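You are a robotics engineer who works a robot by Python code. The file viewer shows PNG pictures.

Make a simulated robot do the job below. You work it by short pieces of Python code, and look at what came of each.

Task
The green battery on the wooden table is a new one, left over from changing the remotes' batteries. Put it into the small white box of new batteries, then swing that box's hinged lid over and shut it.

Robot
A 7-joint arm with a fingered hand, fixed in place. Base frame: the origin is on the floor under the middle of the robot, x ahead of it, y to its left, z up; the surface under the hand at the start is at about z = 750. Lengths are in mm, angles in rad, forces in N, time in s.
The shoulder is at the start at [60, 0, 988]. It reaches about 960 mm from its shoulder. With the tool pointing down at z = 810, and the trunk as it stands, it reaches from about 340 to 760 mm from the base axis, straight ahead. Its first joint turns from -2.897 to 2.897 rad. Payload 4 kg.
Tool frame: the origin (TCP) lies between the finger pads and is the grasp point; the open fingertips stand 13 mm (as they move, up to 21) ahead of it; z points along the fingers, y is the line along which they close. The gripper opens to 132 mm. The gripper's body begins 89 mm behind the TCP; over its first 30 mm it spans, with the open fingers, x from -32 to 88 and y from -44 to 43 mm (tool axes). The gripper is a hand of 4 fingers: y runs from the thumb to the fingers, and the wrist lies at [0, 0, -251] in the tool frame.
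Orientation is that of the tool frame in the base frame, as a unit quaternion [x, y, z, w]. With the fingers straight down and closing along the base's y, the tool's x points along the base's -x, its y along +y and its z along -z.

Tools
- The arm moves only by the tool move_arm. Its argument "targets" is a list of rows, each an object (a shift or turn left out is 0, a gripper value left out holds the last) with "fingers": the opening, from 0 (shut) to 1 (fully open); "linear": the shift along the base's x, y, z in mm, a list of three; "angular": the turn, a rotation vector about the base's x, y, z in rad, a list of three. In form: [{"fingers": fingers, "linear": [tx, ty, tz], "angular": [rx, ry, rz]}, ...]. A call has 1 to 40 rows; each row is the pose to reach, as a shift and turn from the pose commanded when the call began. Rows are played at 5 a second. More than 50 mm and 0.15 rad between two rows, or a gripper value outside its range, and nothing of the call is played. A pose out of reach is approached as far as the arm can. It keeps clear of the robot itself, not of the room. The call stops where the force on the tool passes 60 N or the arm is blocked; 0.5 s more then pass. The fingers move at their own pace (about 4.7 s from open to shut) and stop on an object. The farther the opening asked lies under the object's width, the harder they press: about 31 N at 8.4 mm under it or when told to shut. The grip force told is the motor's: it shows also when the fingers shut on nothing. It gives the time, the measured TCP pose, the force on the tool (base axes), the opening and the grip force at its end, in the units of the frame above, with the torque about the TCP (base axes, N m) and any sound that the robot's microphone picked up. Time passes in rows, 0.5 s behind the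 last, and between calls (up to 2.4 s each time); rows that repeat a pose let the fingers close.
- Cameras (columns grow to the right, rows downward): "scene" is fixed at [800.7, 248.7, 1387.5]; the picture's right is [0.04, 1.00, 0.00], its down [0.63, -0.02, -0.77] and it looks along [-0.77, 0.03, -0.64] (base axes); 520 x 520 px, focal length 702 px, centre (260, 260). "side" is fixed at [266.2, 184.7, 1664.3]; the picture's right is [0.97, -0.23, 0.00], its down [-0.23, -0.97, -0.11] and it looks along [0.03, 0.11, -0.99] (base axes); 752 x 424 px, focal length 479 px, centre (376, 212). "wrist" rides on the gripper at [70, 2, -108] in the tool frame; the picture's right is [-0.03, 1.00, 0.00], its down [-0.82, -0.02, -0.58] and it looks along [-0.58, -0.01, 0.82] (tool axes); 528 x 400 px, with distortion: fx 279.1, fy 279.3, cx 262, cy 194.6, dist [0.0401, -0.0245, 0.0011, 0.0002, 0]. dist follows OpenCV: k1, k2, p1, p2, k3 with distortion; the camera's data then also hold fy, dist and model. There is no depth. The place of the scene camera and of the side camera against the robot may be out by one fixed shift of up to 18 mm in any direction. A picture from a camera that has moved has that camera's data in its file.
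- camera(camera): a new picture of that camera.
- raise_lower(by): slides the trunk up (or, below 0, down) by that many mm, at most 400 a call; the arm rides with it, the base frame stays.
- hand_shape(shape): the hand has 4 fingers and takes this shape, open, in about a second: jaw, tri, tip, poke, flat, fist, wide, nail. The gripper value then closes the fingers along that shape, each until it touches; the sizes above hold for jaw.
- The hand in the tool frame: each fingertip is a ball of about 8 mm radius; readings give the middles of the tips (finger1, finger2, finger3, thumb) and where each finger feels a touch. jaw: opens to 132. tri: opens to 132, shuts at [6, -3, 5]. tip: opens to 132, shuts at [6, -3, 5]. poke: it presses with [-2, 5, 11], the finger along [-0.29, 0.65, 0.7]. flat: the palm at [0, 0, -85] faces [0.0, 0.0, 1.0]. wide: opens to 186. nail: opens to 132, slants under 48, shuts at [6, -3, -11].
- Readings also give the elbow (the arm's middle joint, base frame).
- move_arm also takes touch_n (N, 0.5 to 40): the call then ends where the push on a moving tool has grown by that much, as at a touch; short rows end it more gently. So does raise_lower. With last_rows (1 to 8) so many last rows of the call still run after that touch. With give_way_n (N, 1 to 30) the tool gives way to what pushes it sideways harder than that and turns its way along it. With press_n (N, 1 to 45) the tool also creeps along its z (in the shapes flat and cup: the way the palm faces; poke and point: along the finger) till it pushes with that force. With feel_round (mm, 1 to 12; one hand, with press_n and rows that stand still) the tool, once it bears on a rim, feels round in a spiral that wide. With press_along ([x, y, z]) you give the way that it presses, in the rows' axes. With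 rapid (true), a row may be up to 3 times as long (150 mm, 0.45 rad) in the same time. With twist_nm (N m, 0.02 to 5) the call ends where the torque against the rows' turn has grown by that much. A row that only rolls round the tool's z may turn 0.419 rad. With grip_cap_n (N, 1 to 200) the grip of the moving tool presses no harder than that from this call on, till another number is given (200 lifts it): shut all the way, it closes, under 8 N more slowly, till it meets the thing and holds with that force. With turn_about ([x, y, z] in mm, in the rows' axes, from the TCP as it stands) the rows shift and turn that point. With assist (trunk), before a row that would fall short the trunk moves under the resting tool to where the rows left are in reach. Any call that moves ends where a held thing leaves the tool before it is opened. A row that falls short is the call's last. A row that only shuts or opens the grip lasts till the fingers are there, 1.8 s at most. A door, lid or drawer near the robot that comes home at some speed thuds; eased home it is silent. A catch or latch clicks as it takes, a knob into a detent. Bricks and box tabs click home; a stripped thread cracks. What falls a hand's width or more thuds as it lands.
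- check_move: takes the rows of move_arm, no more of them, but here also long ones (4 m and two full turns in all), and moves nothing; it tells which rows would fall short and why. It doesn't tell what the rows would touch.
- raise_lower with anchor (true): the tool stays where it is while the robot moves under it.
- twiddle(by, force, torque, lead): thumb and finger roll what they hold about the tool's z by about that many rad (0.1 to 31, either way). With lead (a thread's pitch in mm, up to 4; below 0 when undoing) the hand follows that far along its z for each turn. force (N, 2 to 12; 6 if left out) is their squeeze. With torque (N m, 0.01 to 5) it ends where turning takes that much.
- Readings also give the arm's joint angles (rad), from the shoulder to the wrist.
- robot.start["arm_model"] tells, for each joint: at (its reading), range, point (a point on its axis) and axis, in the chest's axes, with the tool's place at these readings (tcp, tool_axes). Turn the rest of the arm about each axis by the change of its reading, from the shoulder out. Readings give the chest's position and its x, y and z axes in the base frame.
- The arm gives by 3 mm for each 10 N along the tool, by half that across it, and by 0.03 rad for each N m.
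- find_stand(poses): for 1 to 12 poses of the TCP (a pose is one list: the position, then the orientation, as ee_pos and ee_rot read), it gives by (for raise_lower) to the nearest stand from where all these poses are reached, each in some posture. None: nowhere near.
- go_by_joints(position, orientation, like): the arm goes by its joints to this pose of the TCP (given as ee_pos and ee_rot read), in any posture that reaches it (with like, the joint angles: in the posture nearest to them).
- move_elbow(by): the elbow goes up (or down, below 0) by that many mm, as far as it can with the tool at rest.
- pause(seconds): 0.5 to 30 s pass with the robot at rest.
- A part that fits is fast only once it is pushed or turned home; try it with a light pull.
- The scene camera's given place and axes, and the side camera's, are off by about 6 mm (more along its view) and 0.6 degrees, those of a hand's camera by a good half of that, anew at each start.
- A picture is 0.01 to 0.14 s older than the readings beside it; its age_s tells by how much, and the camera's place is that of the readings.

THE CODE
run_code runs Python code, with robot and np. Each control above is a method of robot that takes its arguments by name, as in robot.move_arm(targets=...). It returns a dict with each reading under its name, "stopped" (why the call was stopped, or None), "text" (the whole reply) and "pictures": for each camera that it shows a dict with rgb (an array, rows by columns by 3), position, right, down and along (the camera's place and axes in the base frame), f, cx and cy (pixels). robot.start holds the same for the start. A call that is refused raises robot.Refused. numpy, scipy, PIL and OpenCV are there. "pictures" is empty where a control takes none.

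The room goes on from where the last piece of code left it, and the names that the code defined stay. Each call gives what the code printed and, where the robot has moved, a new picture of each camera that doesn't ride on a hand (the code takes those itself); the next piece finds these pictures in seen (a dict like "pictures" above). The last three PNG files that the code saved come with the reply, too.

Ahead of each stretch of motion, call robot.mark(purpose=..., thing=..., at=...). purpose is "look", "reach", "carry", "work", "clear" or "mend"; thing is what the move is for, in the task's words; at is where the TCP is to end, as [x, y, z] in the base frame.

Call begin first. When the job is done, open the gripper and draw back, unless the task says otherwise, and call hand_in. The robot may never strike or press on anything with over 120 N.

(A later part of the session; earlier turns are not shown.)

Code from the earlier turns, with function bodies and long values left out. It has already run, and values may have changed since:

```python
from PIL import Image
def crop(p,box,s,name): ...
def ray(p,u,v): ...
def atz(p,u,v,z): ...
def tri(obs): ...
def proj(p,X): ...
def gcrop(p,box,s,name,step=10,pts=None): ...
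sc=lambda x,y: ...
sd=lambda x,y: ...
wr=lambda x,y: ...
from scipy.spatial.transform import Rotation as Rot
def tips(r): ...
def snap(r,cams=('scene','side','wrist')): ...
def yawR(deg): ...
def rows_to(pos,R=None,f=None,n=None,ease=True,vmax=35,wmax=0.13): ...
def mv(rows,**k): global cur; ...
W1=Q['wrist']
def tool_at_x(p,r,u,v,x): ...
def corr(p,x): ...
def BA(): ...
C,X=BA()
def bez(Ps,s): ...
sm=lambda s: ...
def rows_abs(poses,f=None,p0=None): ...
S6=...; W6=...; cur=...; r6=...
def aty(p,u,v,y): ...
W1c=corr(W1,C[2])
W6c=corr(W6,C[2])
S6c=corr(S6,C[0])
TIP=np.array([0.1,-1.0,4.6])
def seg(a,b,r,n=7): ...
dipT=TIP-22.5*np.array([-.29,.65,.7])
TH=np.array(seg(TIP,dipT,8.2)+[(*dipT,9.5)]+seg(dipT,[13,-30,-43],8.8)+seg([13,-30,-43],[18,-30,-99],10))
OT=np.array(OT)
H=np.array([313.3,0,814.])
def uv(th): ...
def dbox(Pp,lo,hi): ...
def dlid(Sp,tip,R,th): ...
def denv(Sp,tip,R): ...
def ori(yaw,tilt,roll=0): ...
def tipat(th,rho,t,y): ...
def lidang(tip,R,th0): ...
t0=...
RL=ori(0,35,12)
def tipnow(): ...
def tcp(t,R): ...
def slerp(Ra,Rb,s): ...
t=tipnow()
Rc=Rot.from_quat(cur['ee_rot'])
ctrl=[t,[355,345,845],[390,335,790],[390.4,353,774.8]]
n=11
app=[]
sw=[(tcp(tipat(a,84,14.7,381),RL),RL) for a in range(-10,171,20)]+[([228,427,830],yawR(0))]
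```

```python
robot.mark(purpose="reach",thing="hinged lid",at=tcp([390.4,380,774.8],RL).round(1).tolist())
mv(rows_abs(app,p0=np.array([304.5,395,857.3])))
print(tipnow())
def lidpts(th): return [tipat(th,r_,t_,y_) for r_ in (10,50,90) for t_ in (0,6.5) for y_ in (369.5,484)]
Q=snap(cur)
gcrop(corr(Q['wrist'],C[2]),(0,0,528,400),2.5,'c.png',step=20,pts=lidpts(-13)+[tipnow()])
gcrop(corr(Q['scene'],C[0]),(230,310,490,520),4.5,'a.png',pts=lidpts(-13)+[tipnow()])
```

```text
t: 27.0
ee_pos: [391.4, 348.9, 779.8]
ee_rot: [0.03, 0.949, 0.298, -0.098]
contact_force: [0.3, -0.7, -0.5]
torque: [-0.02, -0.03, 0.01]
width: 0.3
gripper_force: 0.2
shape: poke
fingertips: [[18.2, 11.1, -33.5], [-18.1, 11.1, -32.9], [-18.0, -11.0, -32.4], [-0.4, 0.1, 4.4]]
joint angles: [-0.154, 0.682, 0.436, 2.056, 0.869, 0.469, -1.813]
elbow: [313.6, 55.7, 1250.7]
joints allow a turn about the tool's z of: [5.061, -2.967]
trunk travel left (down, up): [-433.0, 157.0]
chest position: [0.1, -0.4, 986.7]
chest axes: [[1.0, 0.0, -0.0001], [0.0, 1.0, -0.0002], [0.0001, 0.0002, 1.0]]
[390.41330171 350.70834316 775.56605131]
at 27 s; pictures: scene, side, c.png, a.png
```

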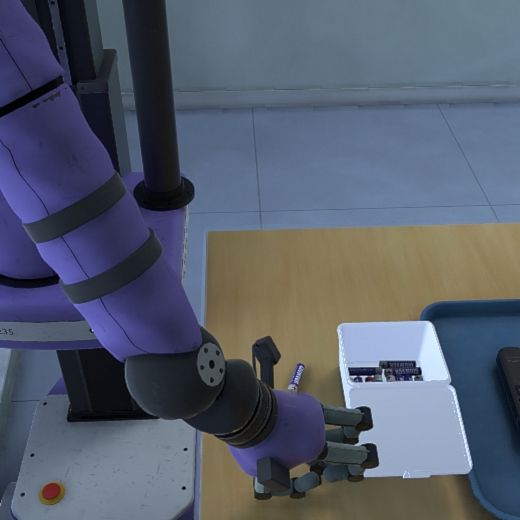

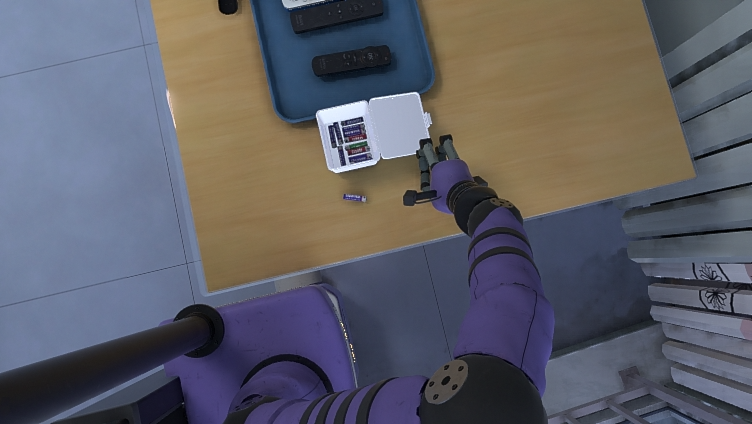

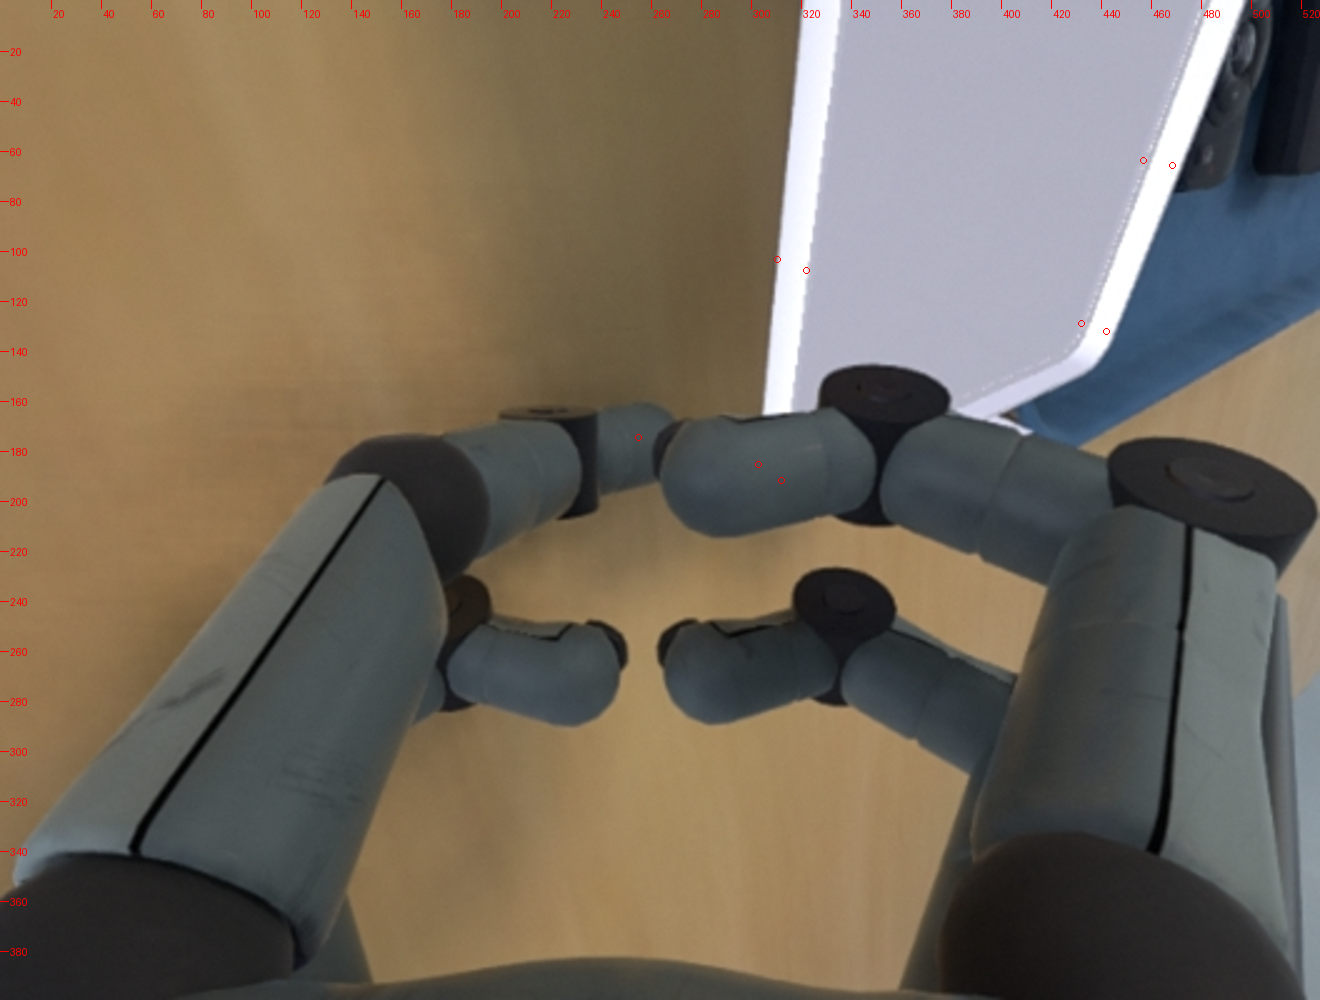

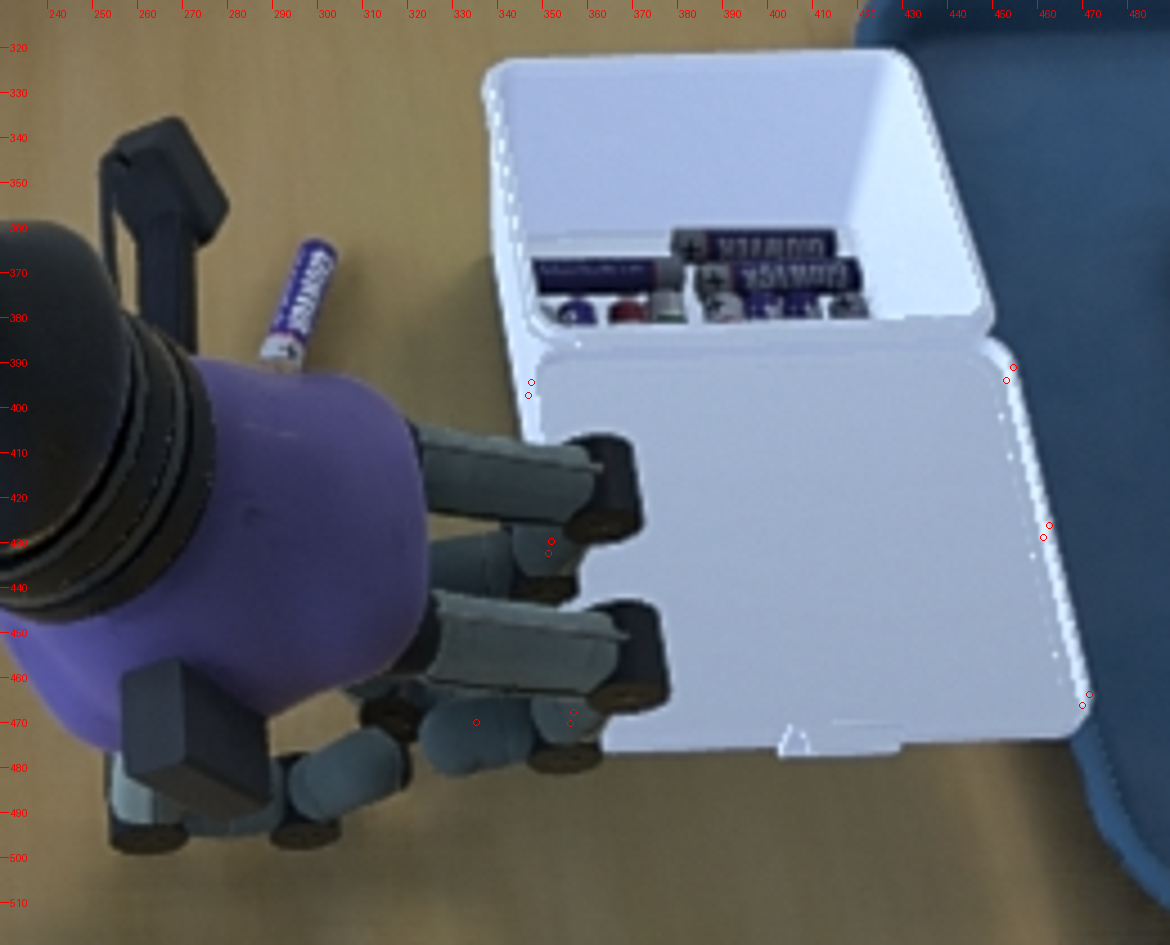

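```python
t=tipnow()
ps=[([390.4,y,775],RL) for y in (354,361,370,378)]+[(tipat(-13,84,18.5,382),RL)]
for a in (-12,-7,0,8,17,26,35,44,53,61,67,70):
    s=(a+13)/83
    ps.append((tipat(a,84-2*s,14.7,383),ori(0,35,12*(1-0.5*s))))
th=-13
for q,R in ps:
    q=np.array(q);th=lidang(q,R,th) if dlid(TH,q,R,th)<0 else th
    print(np.round(q),th,round(dlid(OT,q,R,th),1))
robot.mark(purpose="work",thing="hinged lid",at=tcp(*ps[-1]).round(1).tolist())
mv(rows_abs([(tcp(q,R),R) for q,R in ps]))
print(tipnow())
Q=snap(cur)
gcrop(corr(Q['wrist'],C[2]),(0,0,528,400),2.5,'c.png',step=20,pts=lidpts(70)+[tipnow()])
gcrop(corr(Q['scene'],C[0]),(250,260,500,480),4.5,'a.png',pts=lidpts(70)+[tipnow()])
```

```text
[390. 354. 775.] -13 14.7
[390. 361. 775.] -13 12.7
[390. 370. 775.] -13 8.3
[390. 378. 775.] -13 5.3
[391. 382. 777.] -13 6.8
[392. 383. 782.] -9.75 5.8
[395. 383. 789.] -4.5 5.7
[397. 383. 799.] 2.75 4.9
[398. 383. 811.] 11.25 5.1
[397. 383. 824.] 20.5 7.1
[394. 383. 837.] 29.75 9.4
[390. 383. 849.] 39.0 8.3
[383. 383. 861.] 48.0 6.0
[375. 383. 871.] 57.0 4.6
[366. 383. 879.] 64.75 4.8
[359. 383. 884.] 70.75 5.5
[355. 383. 886.] 73.75 6.0
t: 30.8
ee_pos: [355.1, 383.8, 891.3]
ee_rot: [0.018, 0.952, 0.302, -0.052]
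contact_force: [-0.6, -0.2, 0.3]
torque: [-0.02, -0.01, 0.01]
width: 0.3
gripper_force: 0.1
shape: poke
fingertips: [[18.2, 11.1, -33.5], [-18.1, 11.1, -32.9], [-18.0, -11.0, -32.4], [-0.4, 0.1, 4.4]]
joint angles: [-0.271, 0.361, 0.442, 2.107, 0.824, 0.532, -1.559]
elbow: [212.5, 58.4, 1320.4]
joints allow a turn about the tool's z of: [4.712, -3.142]
trunk travel left (down, up): [-433.0, 157.0]
chest position: [0.2, -0.5, 986.7]
chest axes: [[1.0, 0.0, -0.0002], [0.0, 1.0, -0.0001], [0.0002, 0.0001, 1.0]]
[354.52975205 385.63547059 887.00164392]
at 31 s; pictures: scene, side, c.png, a.png
```

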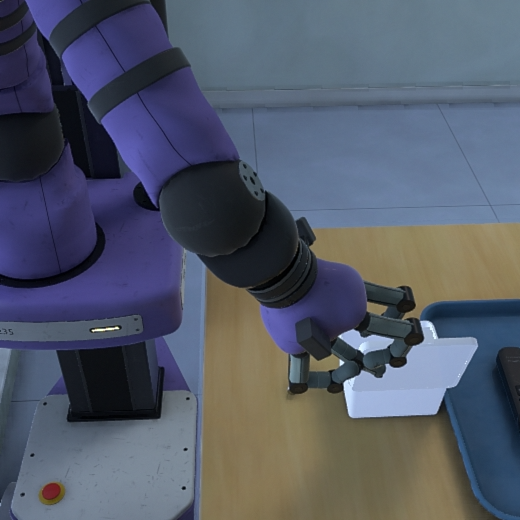

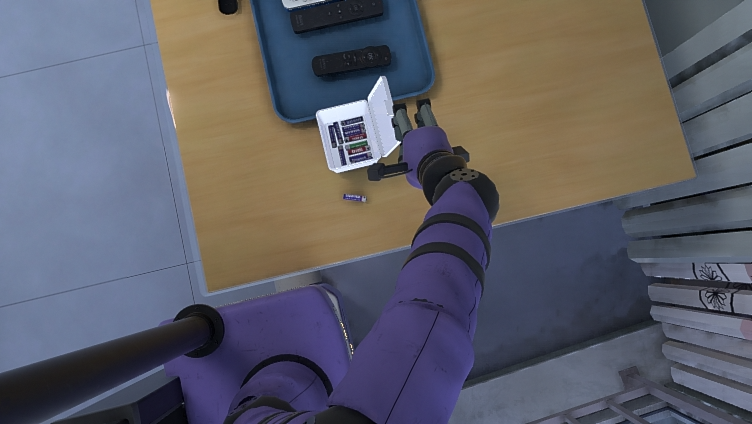

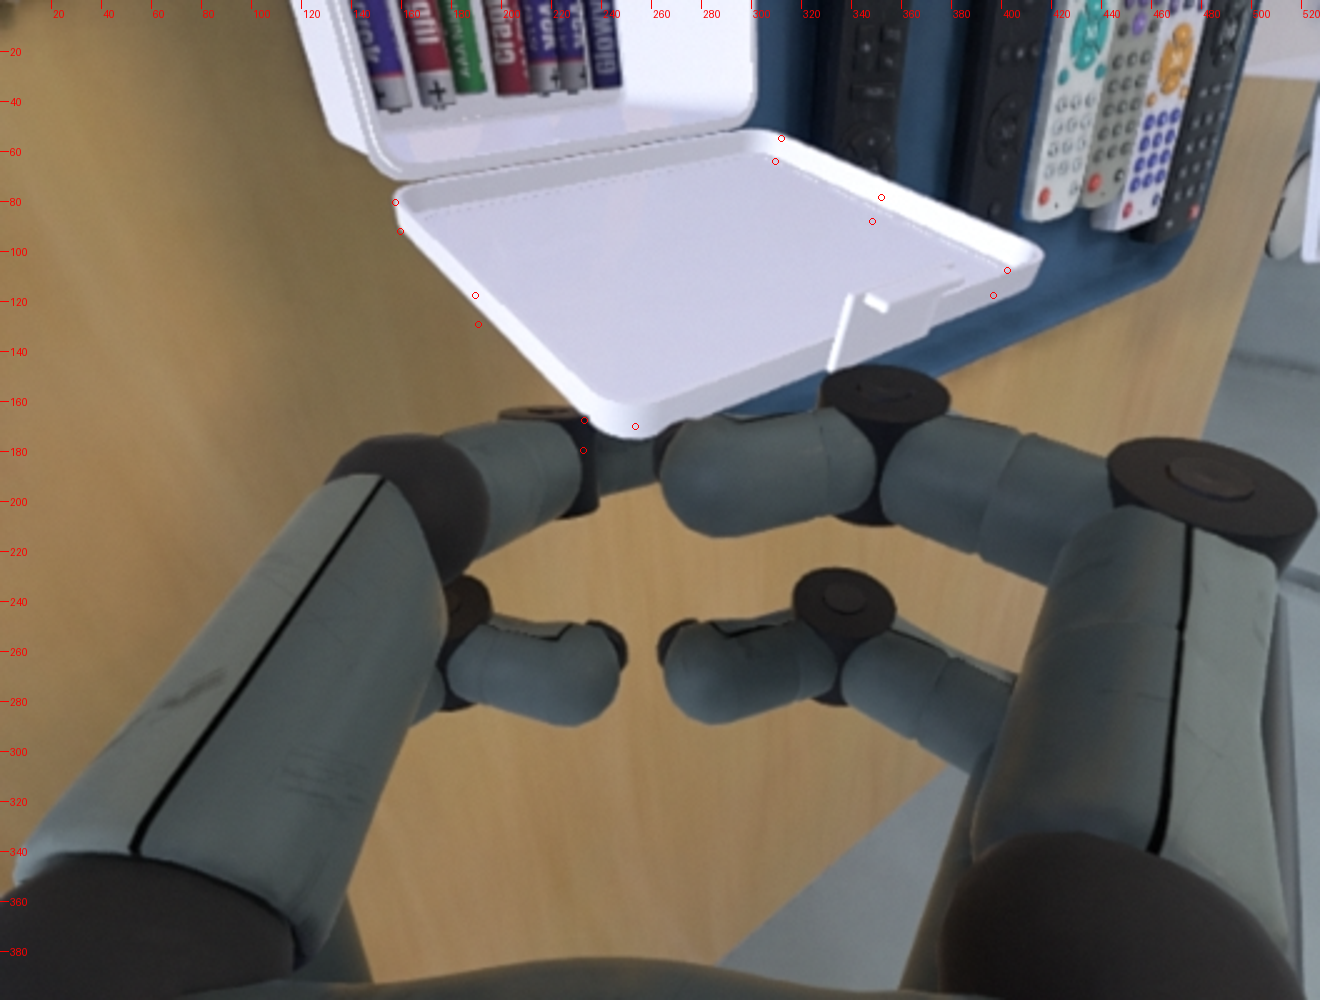

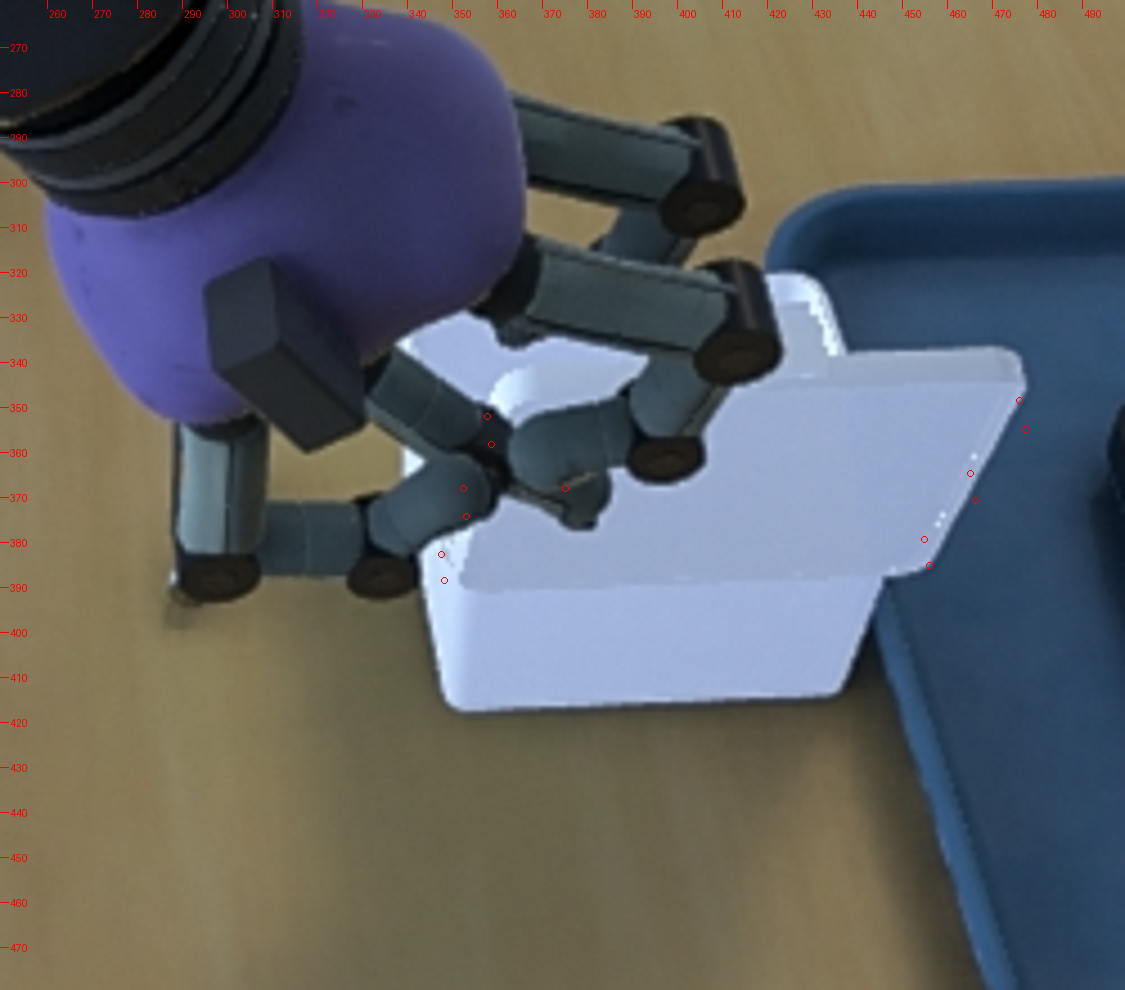

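```python
ps=[]
A=[73,78,84,90,96,102,109,116,123,130,137,144,150,156,160,163,164]
for i,a in enumerate(A):
    s=sm(np.clip((i-5)/(len(A)-6),0,1))
    ps.append((tipat(a,82+3*s,14.7,385.6+(427-385.6)*s),ori(0,35*(1-s),6*(1-s))))
th=74
for q,R in ps:
    q=np.array(q);th=lidang(q,R,th)
    print(np.round(q),th,round(dlid(OT,q,R,th),1))
robot.mark(purpose="work",thing="hinged lid",at=tcp(*ps[-1]).round(1).tolist())
mv(rows_abs([(tcp(q,R),R) for q,R in ps]))
print(tipnow())
Q=snap(cur)
gcrop(corr(Q['wrist'],C[2]),(0,0,528,400),2.5,'c.png',step=20,pts=lidpts(172)+[tipnow()])
gcrop(corr(Q['scene'],C[0]),(300,240,490,440),5,'a.png',pts=lidpts(172)+[tipnow()])
```

```text
[351. 386. 888.] 78.0 6.7
[345. 386. 891.] 82.75 8.5
[336. 386. 894.] 88.5 10.3
[328. 386. 896.] 94.0 11.9
[319. 386. 897.] 99.75 13.6
[311. 386. 897.] 105.25 15.3
[300. 387. 896.] 112.0 17.6
[290. 389. 894.] 118.5 19.9
[281. 393. 891.] 124.5 21.6
[271. 398. 887.] 130.25 22.8
[262. 403. 882.] 137.25 24.6
[254. 409. 875.] 144.0 25.7
[248. 415. 869.] 150.0 27.1
[242. 419. 862.] 156.25 27.4
[239. 423. 857.] 160.0 26.3
[236. 426. 853.] 163.25 26.3
[236. 427. 852.] 164.25 26.1
t: 34.5
ee_pos: [236.3, 427.3, 856.1]
ee_rot: [-0.003, 1.0, 0.001, 0.0]
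contact_force: [0.1, 0.3, 0.7]
torque: [-0.01, -0.01, 0.02]
width: 0.3
gripper_force: 0.1
shape: poke
fingertips: [[18.2, 11.1, -33.5], [-18.1, 11.1, -32.9], [-18.0, -11.0, -32.4], [-0.4, 0.1, 4.4]]
joint angles: [-1.108, 0.45, 0.089, 1.868, -0.052, 0.826, -0.353]
elbow: [142.6, 178.1, 1304.4]
joints allow a turn about the tool's z of: [4.014, -3.491]
trunk travel left (down, up): [-433.0, 157.0]
chest position: [-0.1, -0.5, 986.6]
chest axes: [[1.0, 0.0, 0.0001], [0.0, 1.0, -0.0001], [-0.0001, 0.0001, 1.0]]
[236.20597414 426.30861991 851.49800862]
at 34 s; pictures: scene, side, c.png, a.png
```

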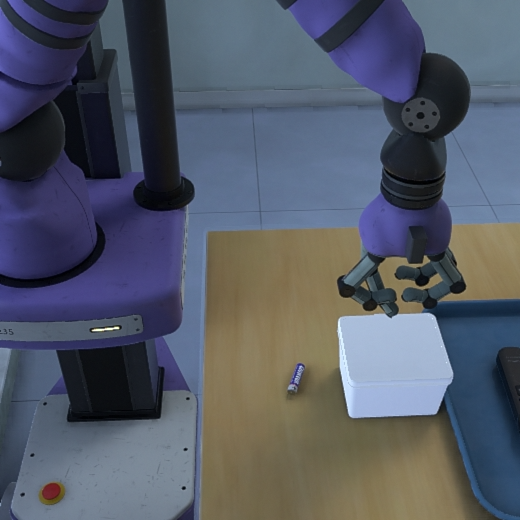

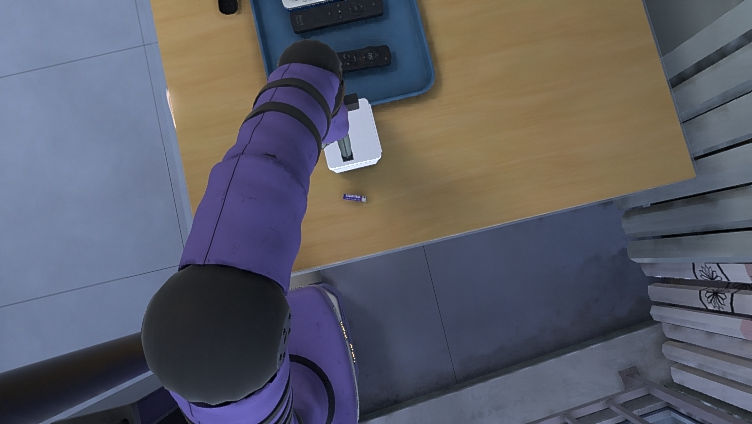

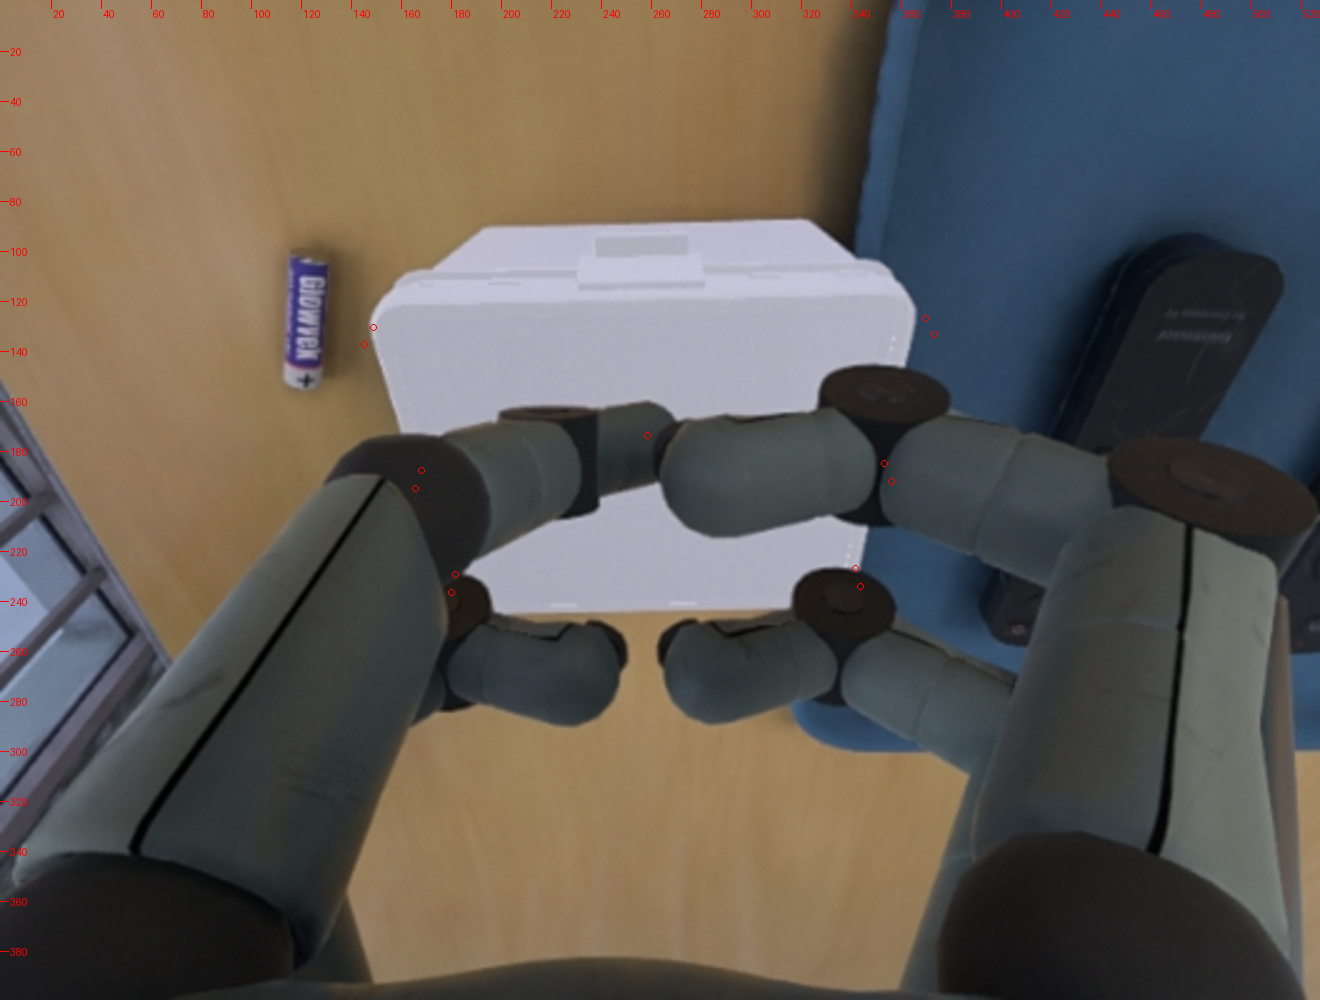

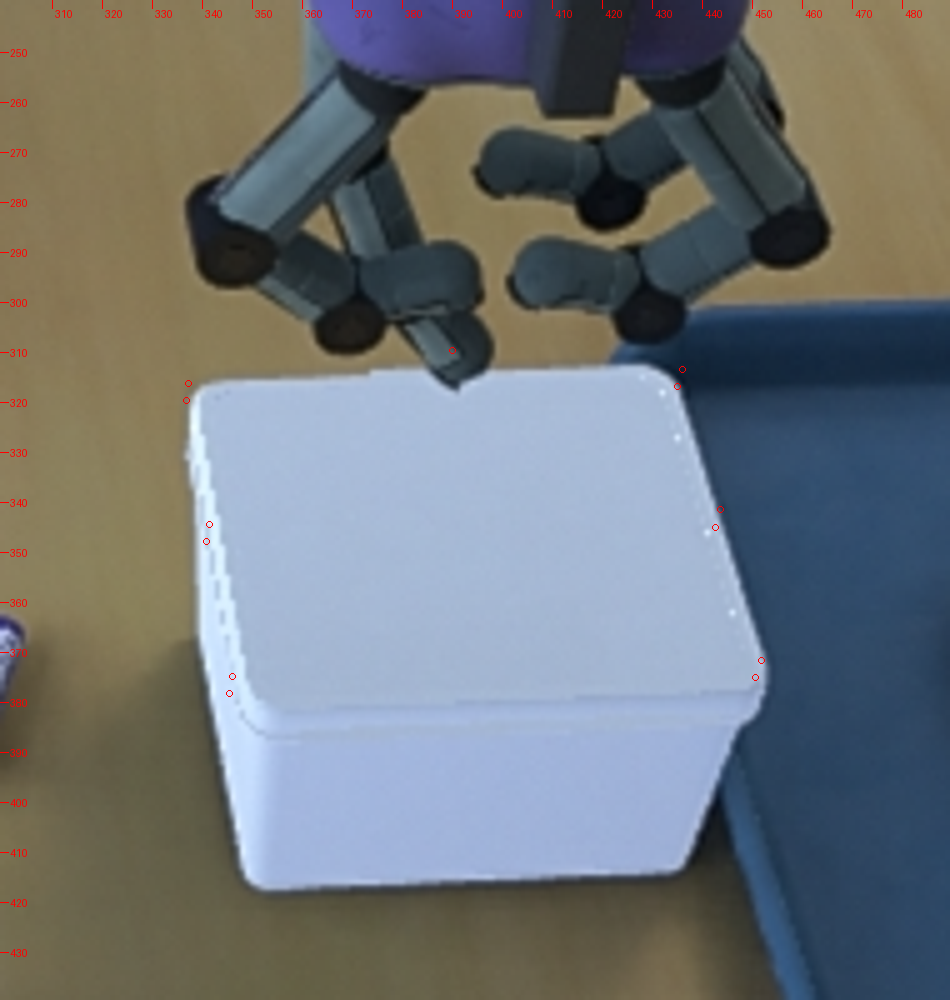

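```python
Qa=Q;ra=cur
robot.mark(purpose="work",thing="hinged lid",at=[231,427,831])
ps=[([234.5,427.2,851],None),([232.5,427,846],None),([231.3,427,842],None)]+[([231,427,z],None) for z in (839,837,835.5,834,832.5,831,829.5,828,826.5)]
mv(rows_abs(ps),touch_n=10)
print(tipnow())
Q=snap(cur)
gcrop(corr(Q['wrist'],C[2]),(100,70,420,260),4,'c.png',step=20,pts=lidpts(180)+[tipnow()])
gcrop(corr(Q['scene'],C[0]),(300,240,490,440),5,'a.png',pts=lidpts(180)+[tipnow()])
```

```text
t: 37.1
ee_pos: [231.8, 427.2, 834.2]
ee_rot: [-0.003, 1.0, 0.002, 0.0]
contact_force: [2.5, 0.0, 4.6]
torque: [0.01, -0.03, -0.02]
width: 0.3
gripper_force: 0.0
shape: poke
fingertips: [[18.2, 11.1, -33.5], [-18.1, 11.1, -32.9], [-18.0, -11.0, -32.4], [-0.6, 0.8, 4.0]]
touch: [-, -, -, [2.5, 0.8, 15.2]]
joint angles: [-1.117, 0.48, 0.091, 1.897, -0.061, 0.764, -0.333]
elbow: [148.0, 185.4, 1296.6]
joints allow a turn about the tool's z of: [4.014, -3.491]
trunk travel left (down, up): [-432.0, 158.0]
chest position: [0.1, -0.6, 986.6]
chest axes: [[1.0, 0.0, -0.0001], [0.0, 1.0, 0.0], [0.0001, 0.0, 1.0]]
heard: click
stopped in row 11: the force on the tool changed by as much as was asked; the commanded pose now lies on the row's line, as far along as the tool got
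[231.70594652 426.21782577 829.59603565]
at 37 s; pictures: scene, side, c.png, a.png
```

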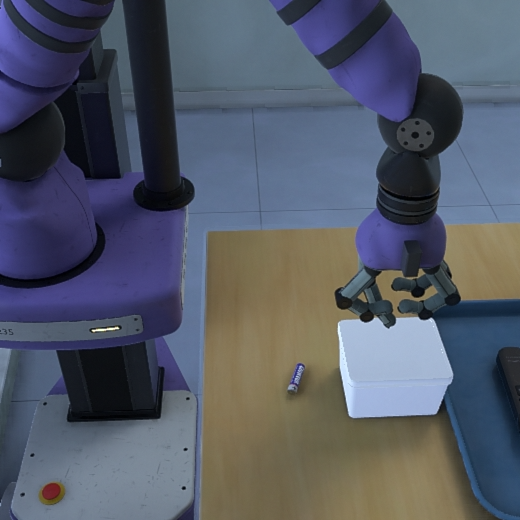

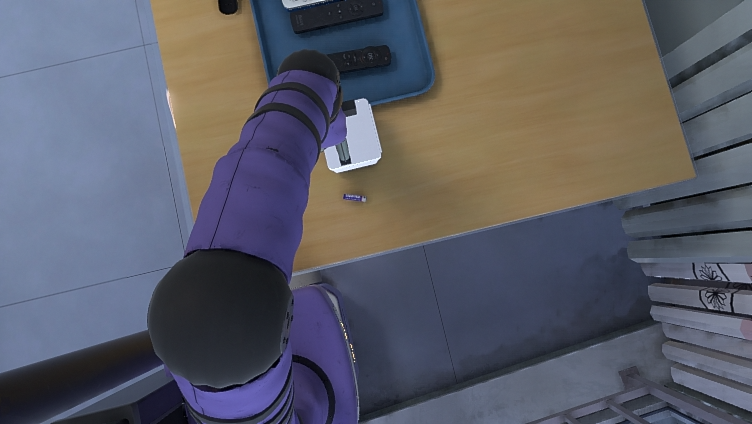

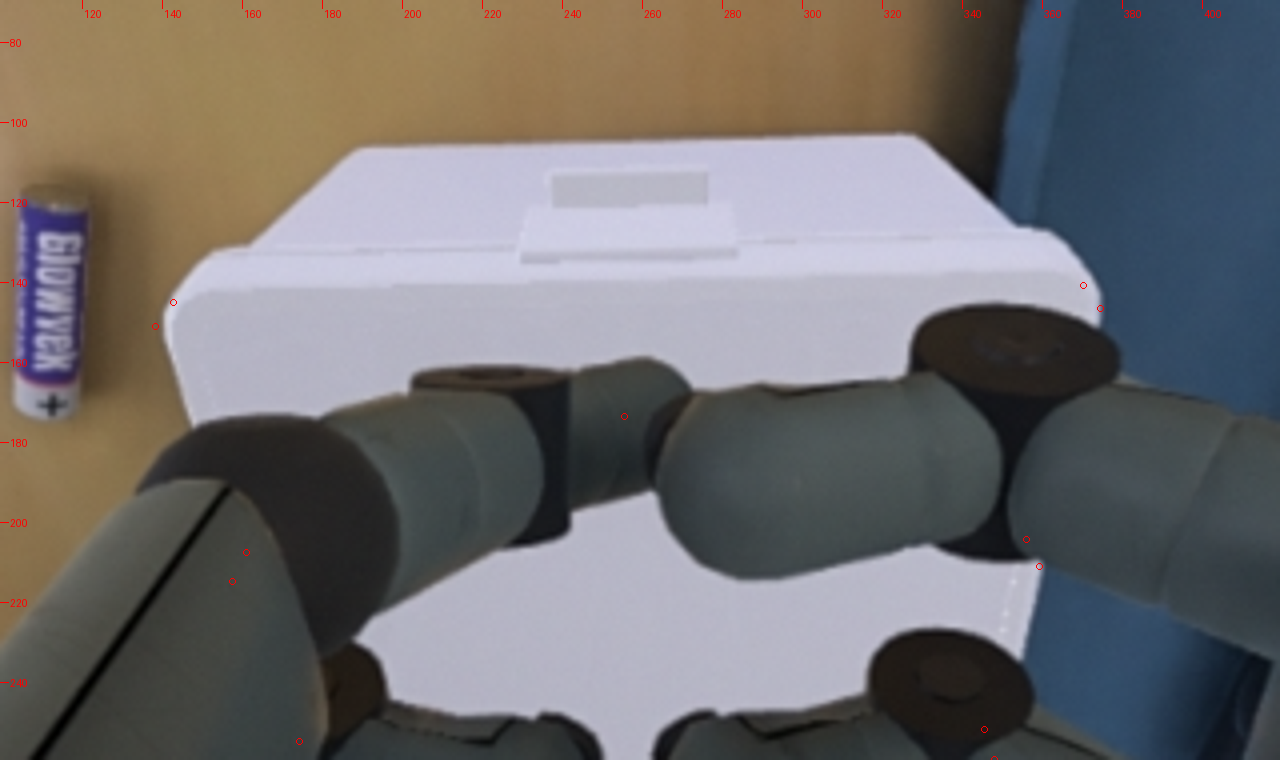

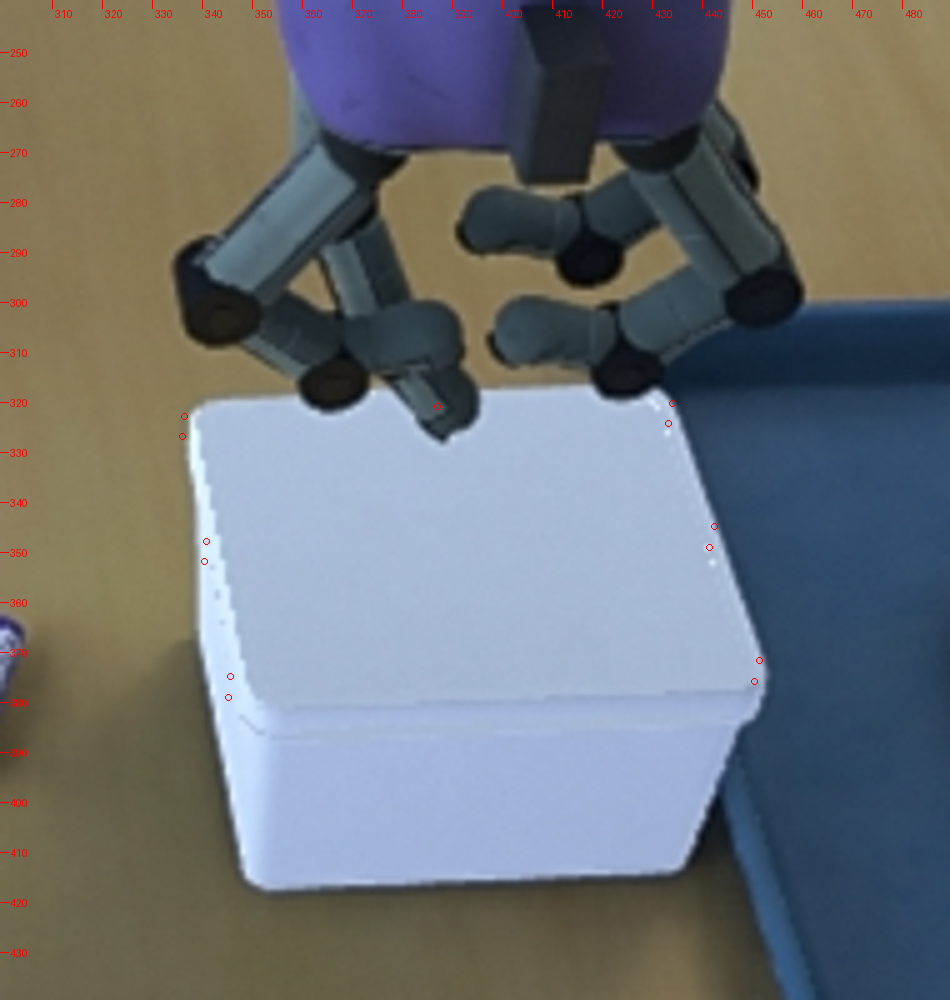

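```python
Qb=Q
robot.mark(purpose="clear",thing="white box",at=[232,427,960])
mv(rows_to([231.8,427.2,960],None,n=8))
cur=robot.hand_shape(shape='jaw');print(cur['text'])
Q=snap(cur)
gcrop(corr(Q['wrist'],C[2]),(120,20,400,220),4,'c.png',step=20,pts=lidpts(180))
ims=[Image.fromarray(np.asarray(q['scene']['rgb']).astype('uint8')).crop((325,295,465,425)).resize((490,455),Image.BICUBIC) for q in (Qa,Qb,Q)]
o=Image.new('RGB',(1470,455))
for i,m in enumerate(ims): o.paste(m,(490*i,0))
o.save('a.png')
for q in (Qa,Qb,Q): print(np.asarray(q['scene']['rgb'])[312:324,348:354,2].mean(1).round())
```

```text
t: 39.2
ee_pos: [231.3, 426.7, 957.5]
ee_rot: [-0.003, 1.0, 0.002, 0.0]
contact_force: [0.1, 0.0, 0.0]
torque: [-0.02, 0.01, 0.0]
width: 0.3
gripper_force: 0.1
shape: poke
fingertips: [[18.2, 11.1, -33.5], [-18.1, 11.1, -32.9], [-18.0, -11.0, -32.4], [-0.3, 0.0, 5.6]]
joint angles: [-1.091, 0.312, 0.122, 1.735, -0.042, 1.094, -0.349]
elbow: [129.4, 134.8, 1329.7]
joints allow a turn about the tool's z of: [3.665, -3.665]
trunk travel left (down, up): [-432.0, 158.0]
chest position: [0.1, -0.5, 986.6]
chest axes: [[1.0, 0.0, -0.0001], [0.0, 1.0, -0.0001], [0.0001, 0.0001, 1.0]]
t: 40.1
ee_pos: [231.2, 426.5, 957.2]
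ee_rot: [-0.002, 1.0, 0.002, 0.0]
contact_force: [0.0, 0.8, 0.1]
torque: [-0.02, 0.02, 0.02]
width: 131.1
gripper_force: 0.1
shape: jaw
fingertips: [[18.1, 71.7, 5.9], [-18.4, 72.5, 6.1], [-18.4, -72.1, 6.5], [15.0, -68.5, 7.9]]
joint angles: [-1.091, 0.312, 0.122, 1.737, -0.042, 1.094, -0.349]
elbow: [129.4, 134.8, 1329.7]
trunk travel left (down, up): [-432.0, 158.0]
chest position: [0.1, -0.5, 986.6]
chest axes: [[1.0, 0.0, -0.0001], [0.0, 1.0, -0.0001], [0.0001, 0.0001, 1.0]]
[ 88.  90.  95. 121. 207. 220. 219. 218. 219. 218. 217. 217.]
[ 85.  92.  91.  88.  88.  91. 101. 148. 212. 219. 220. 219.]
[ 88.  89.  89.  89.  89.  92. 101. 148. 213. 220. 220. 219.]
at 40 s; pictures: scene, side, c.png, a.png
```

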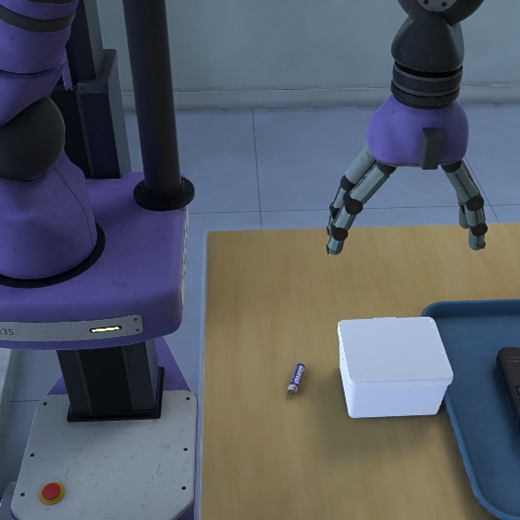

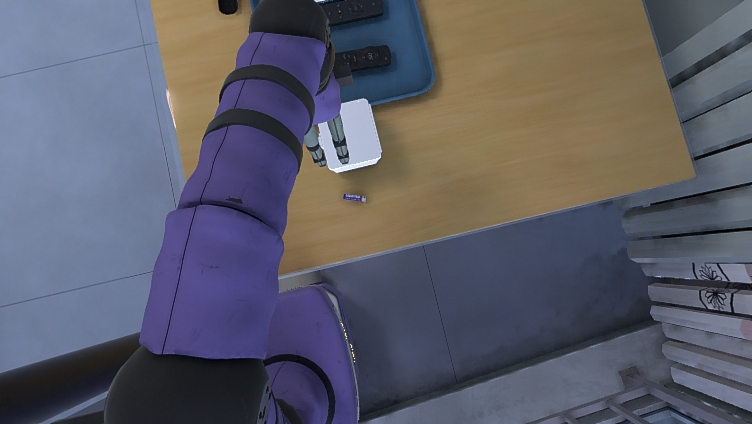

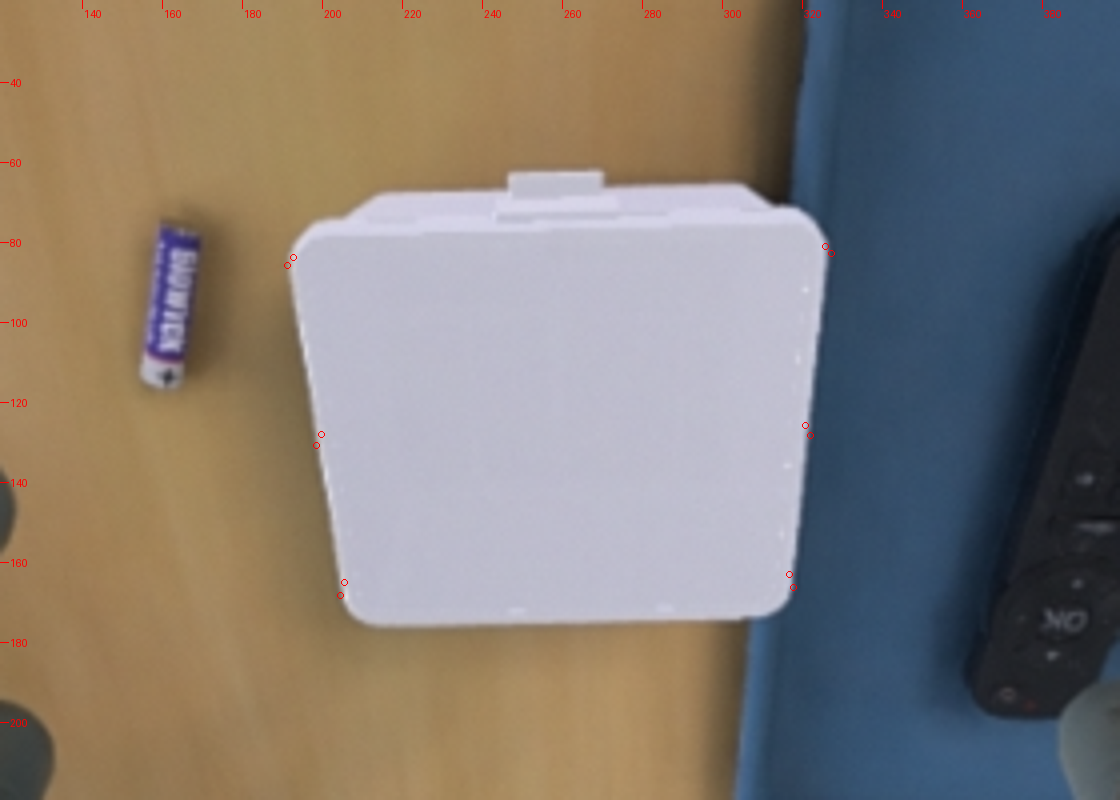

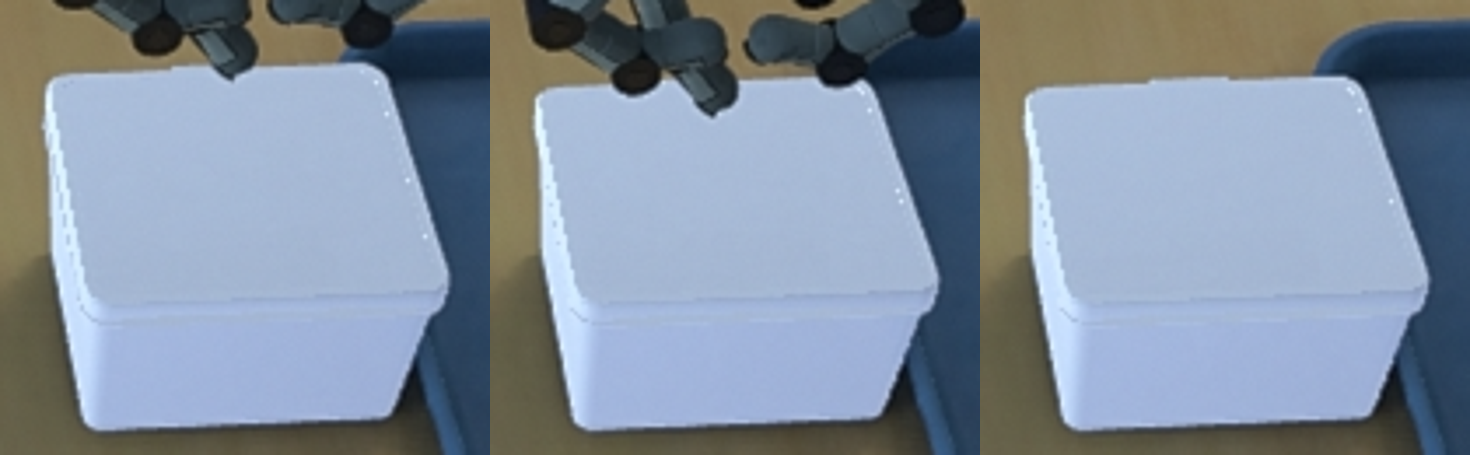

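Request:
hand_in()

```text
Handed in.
```

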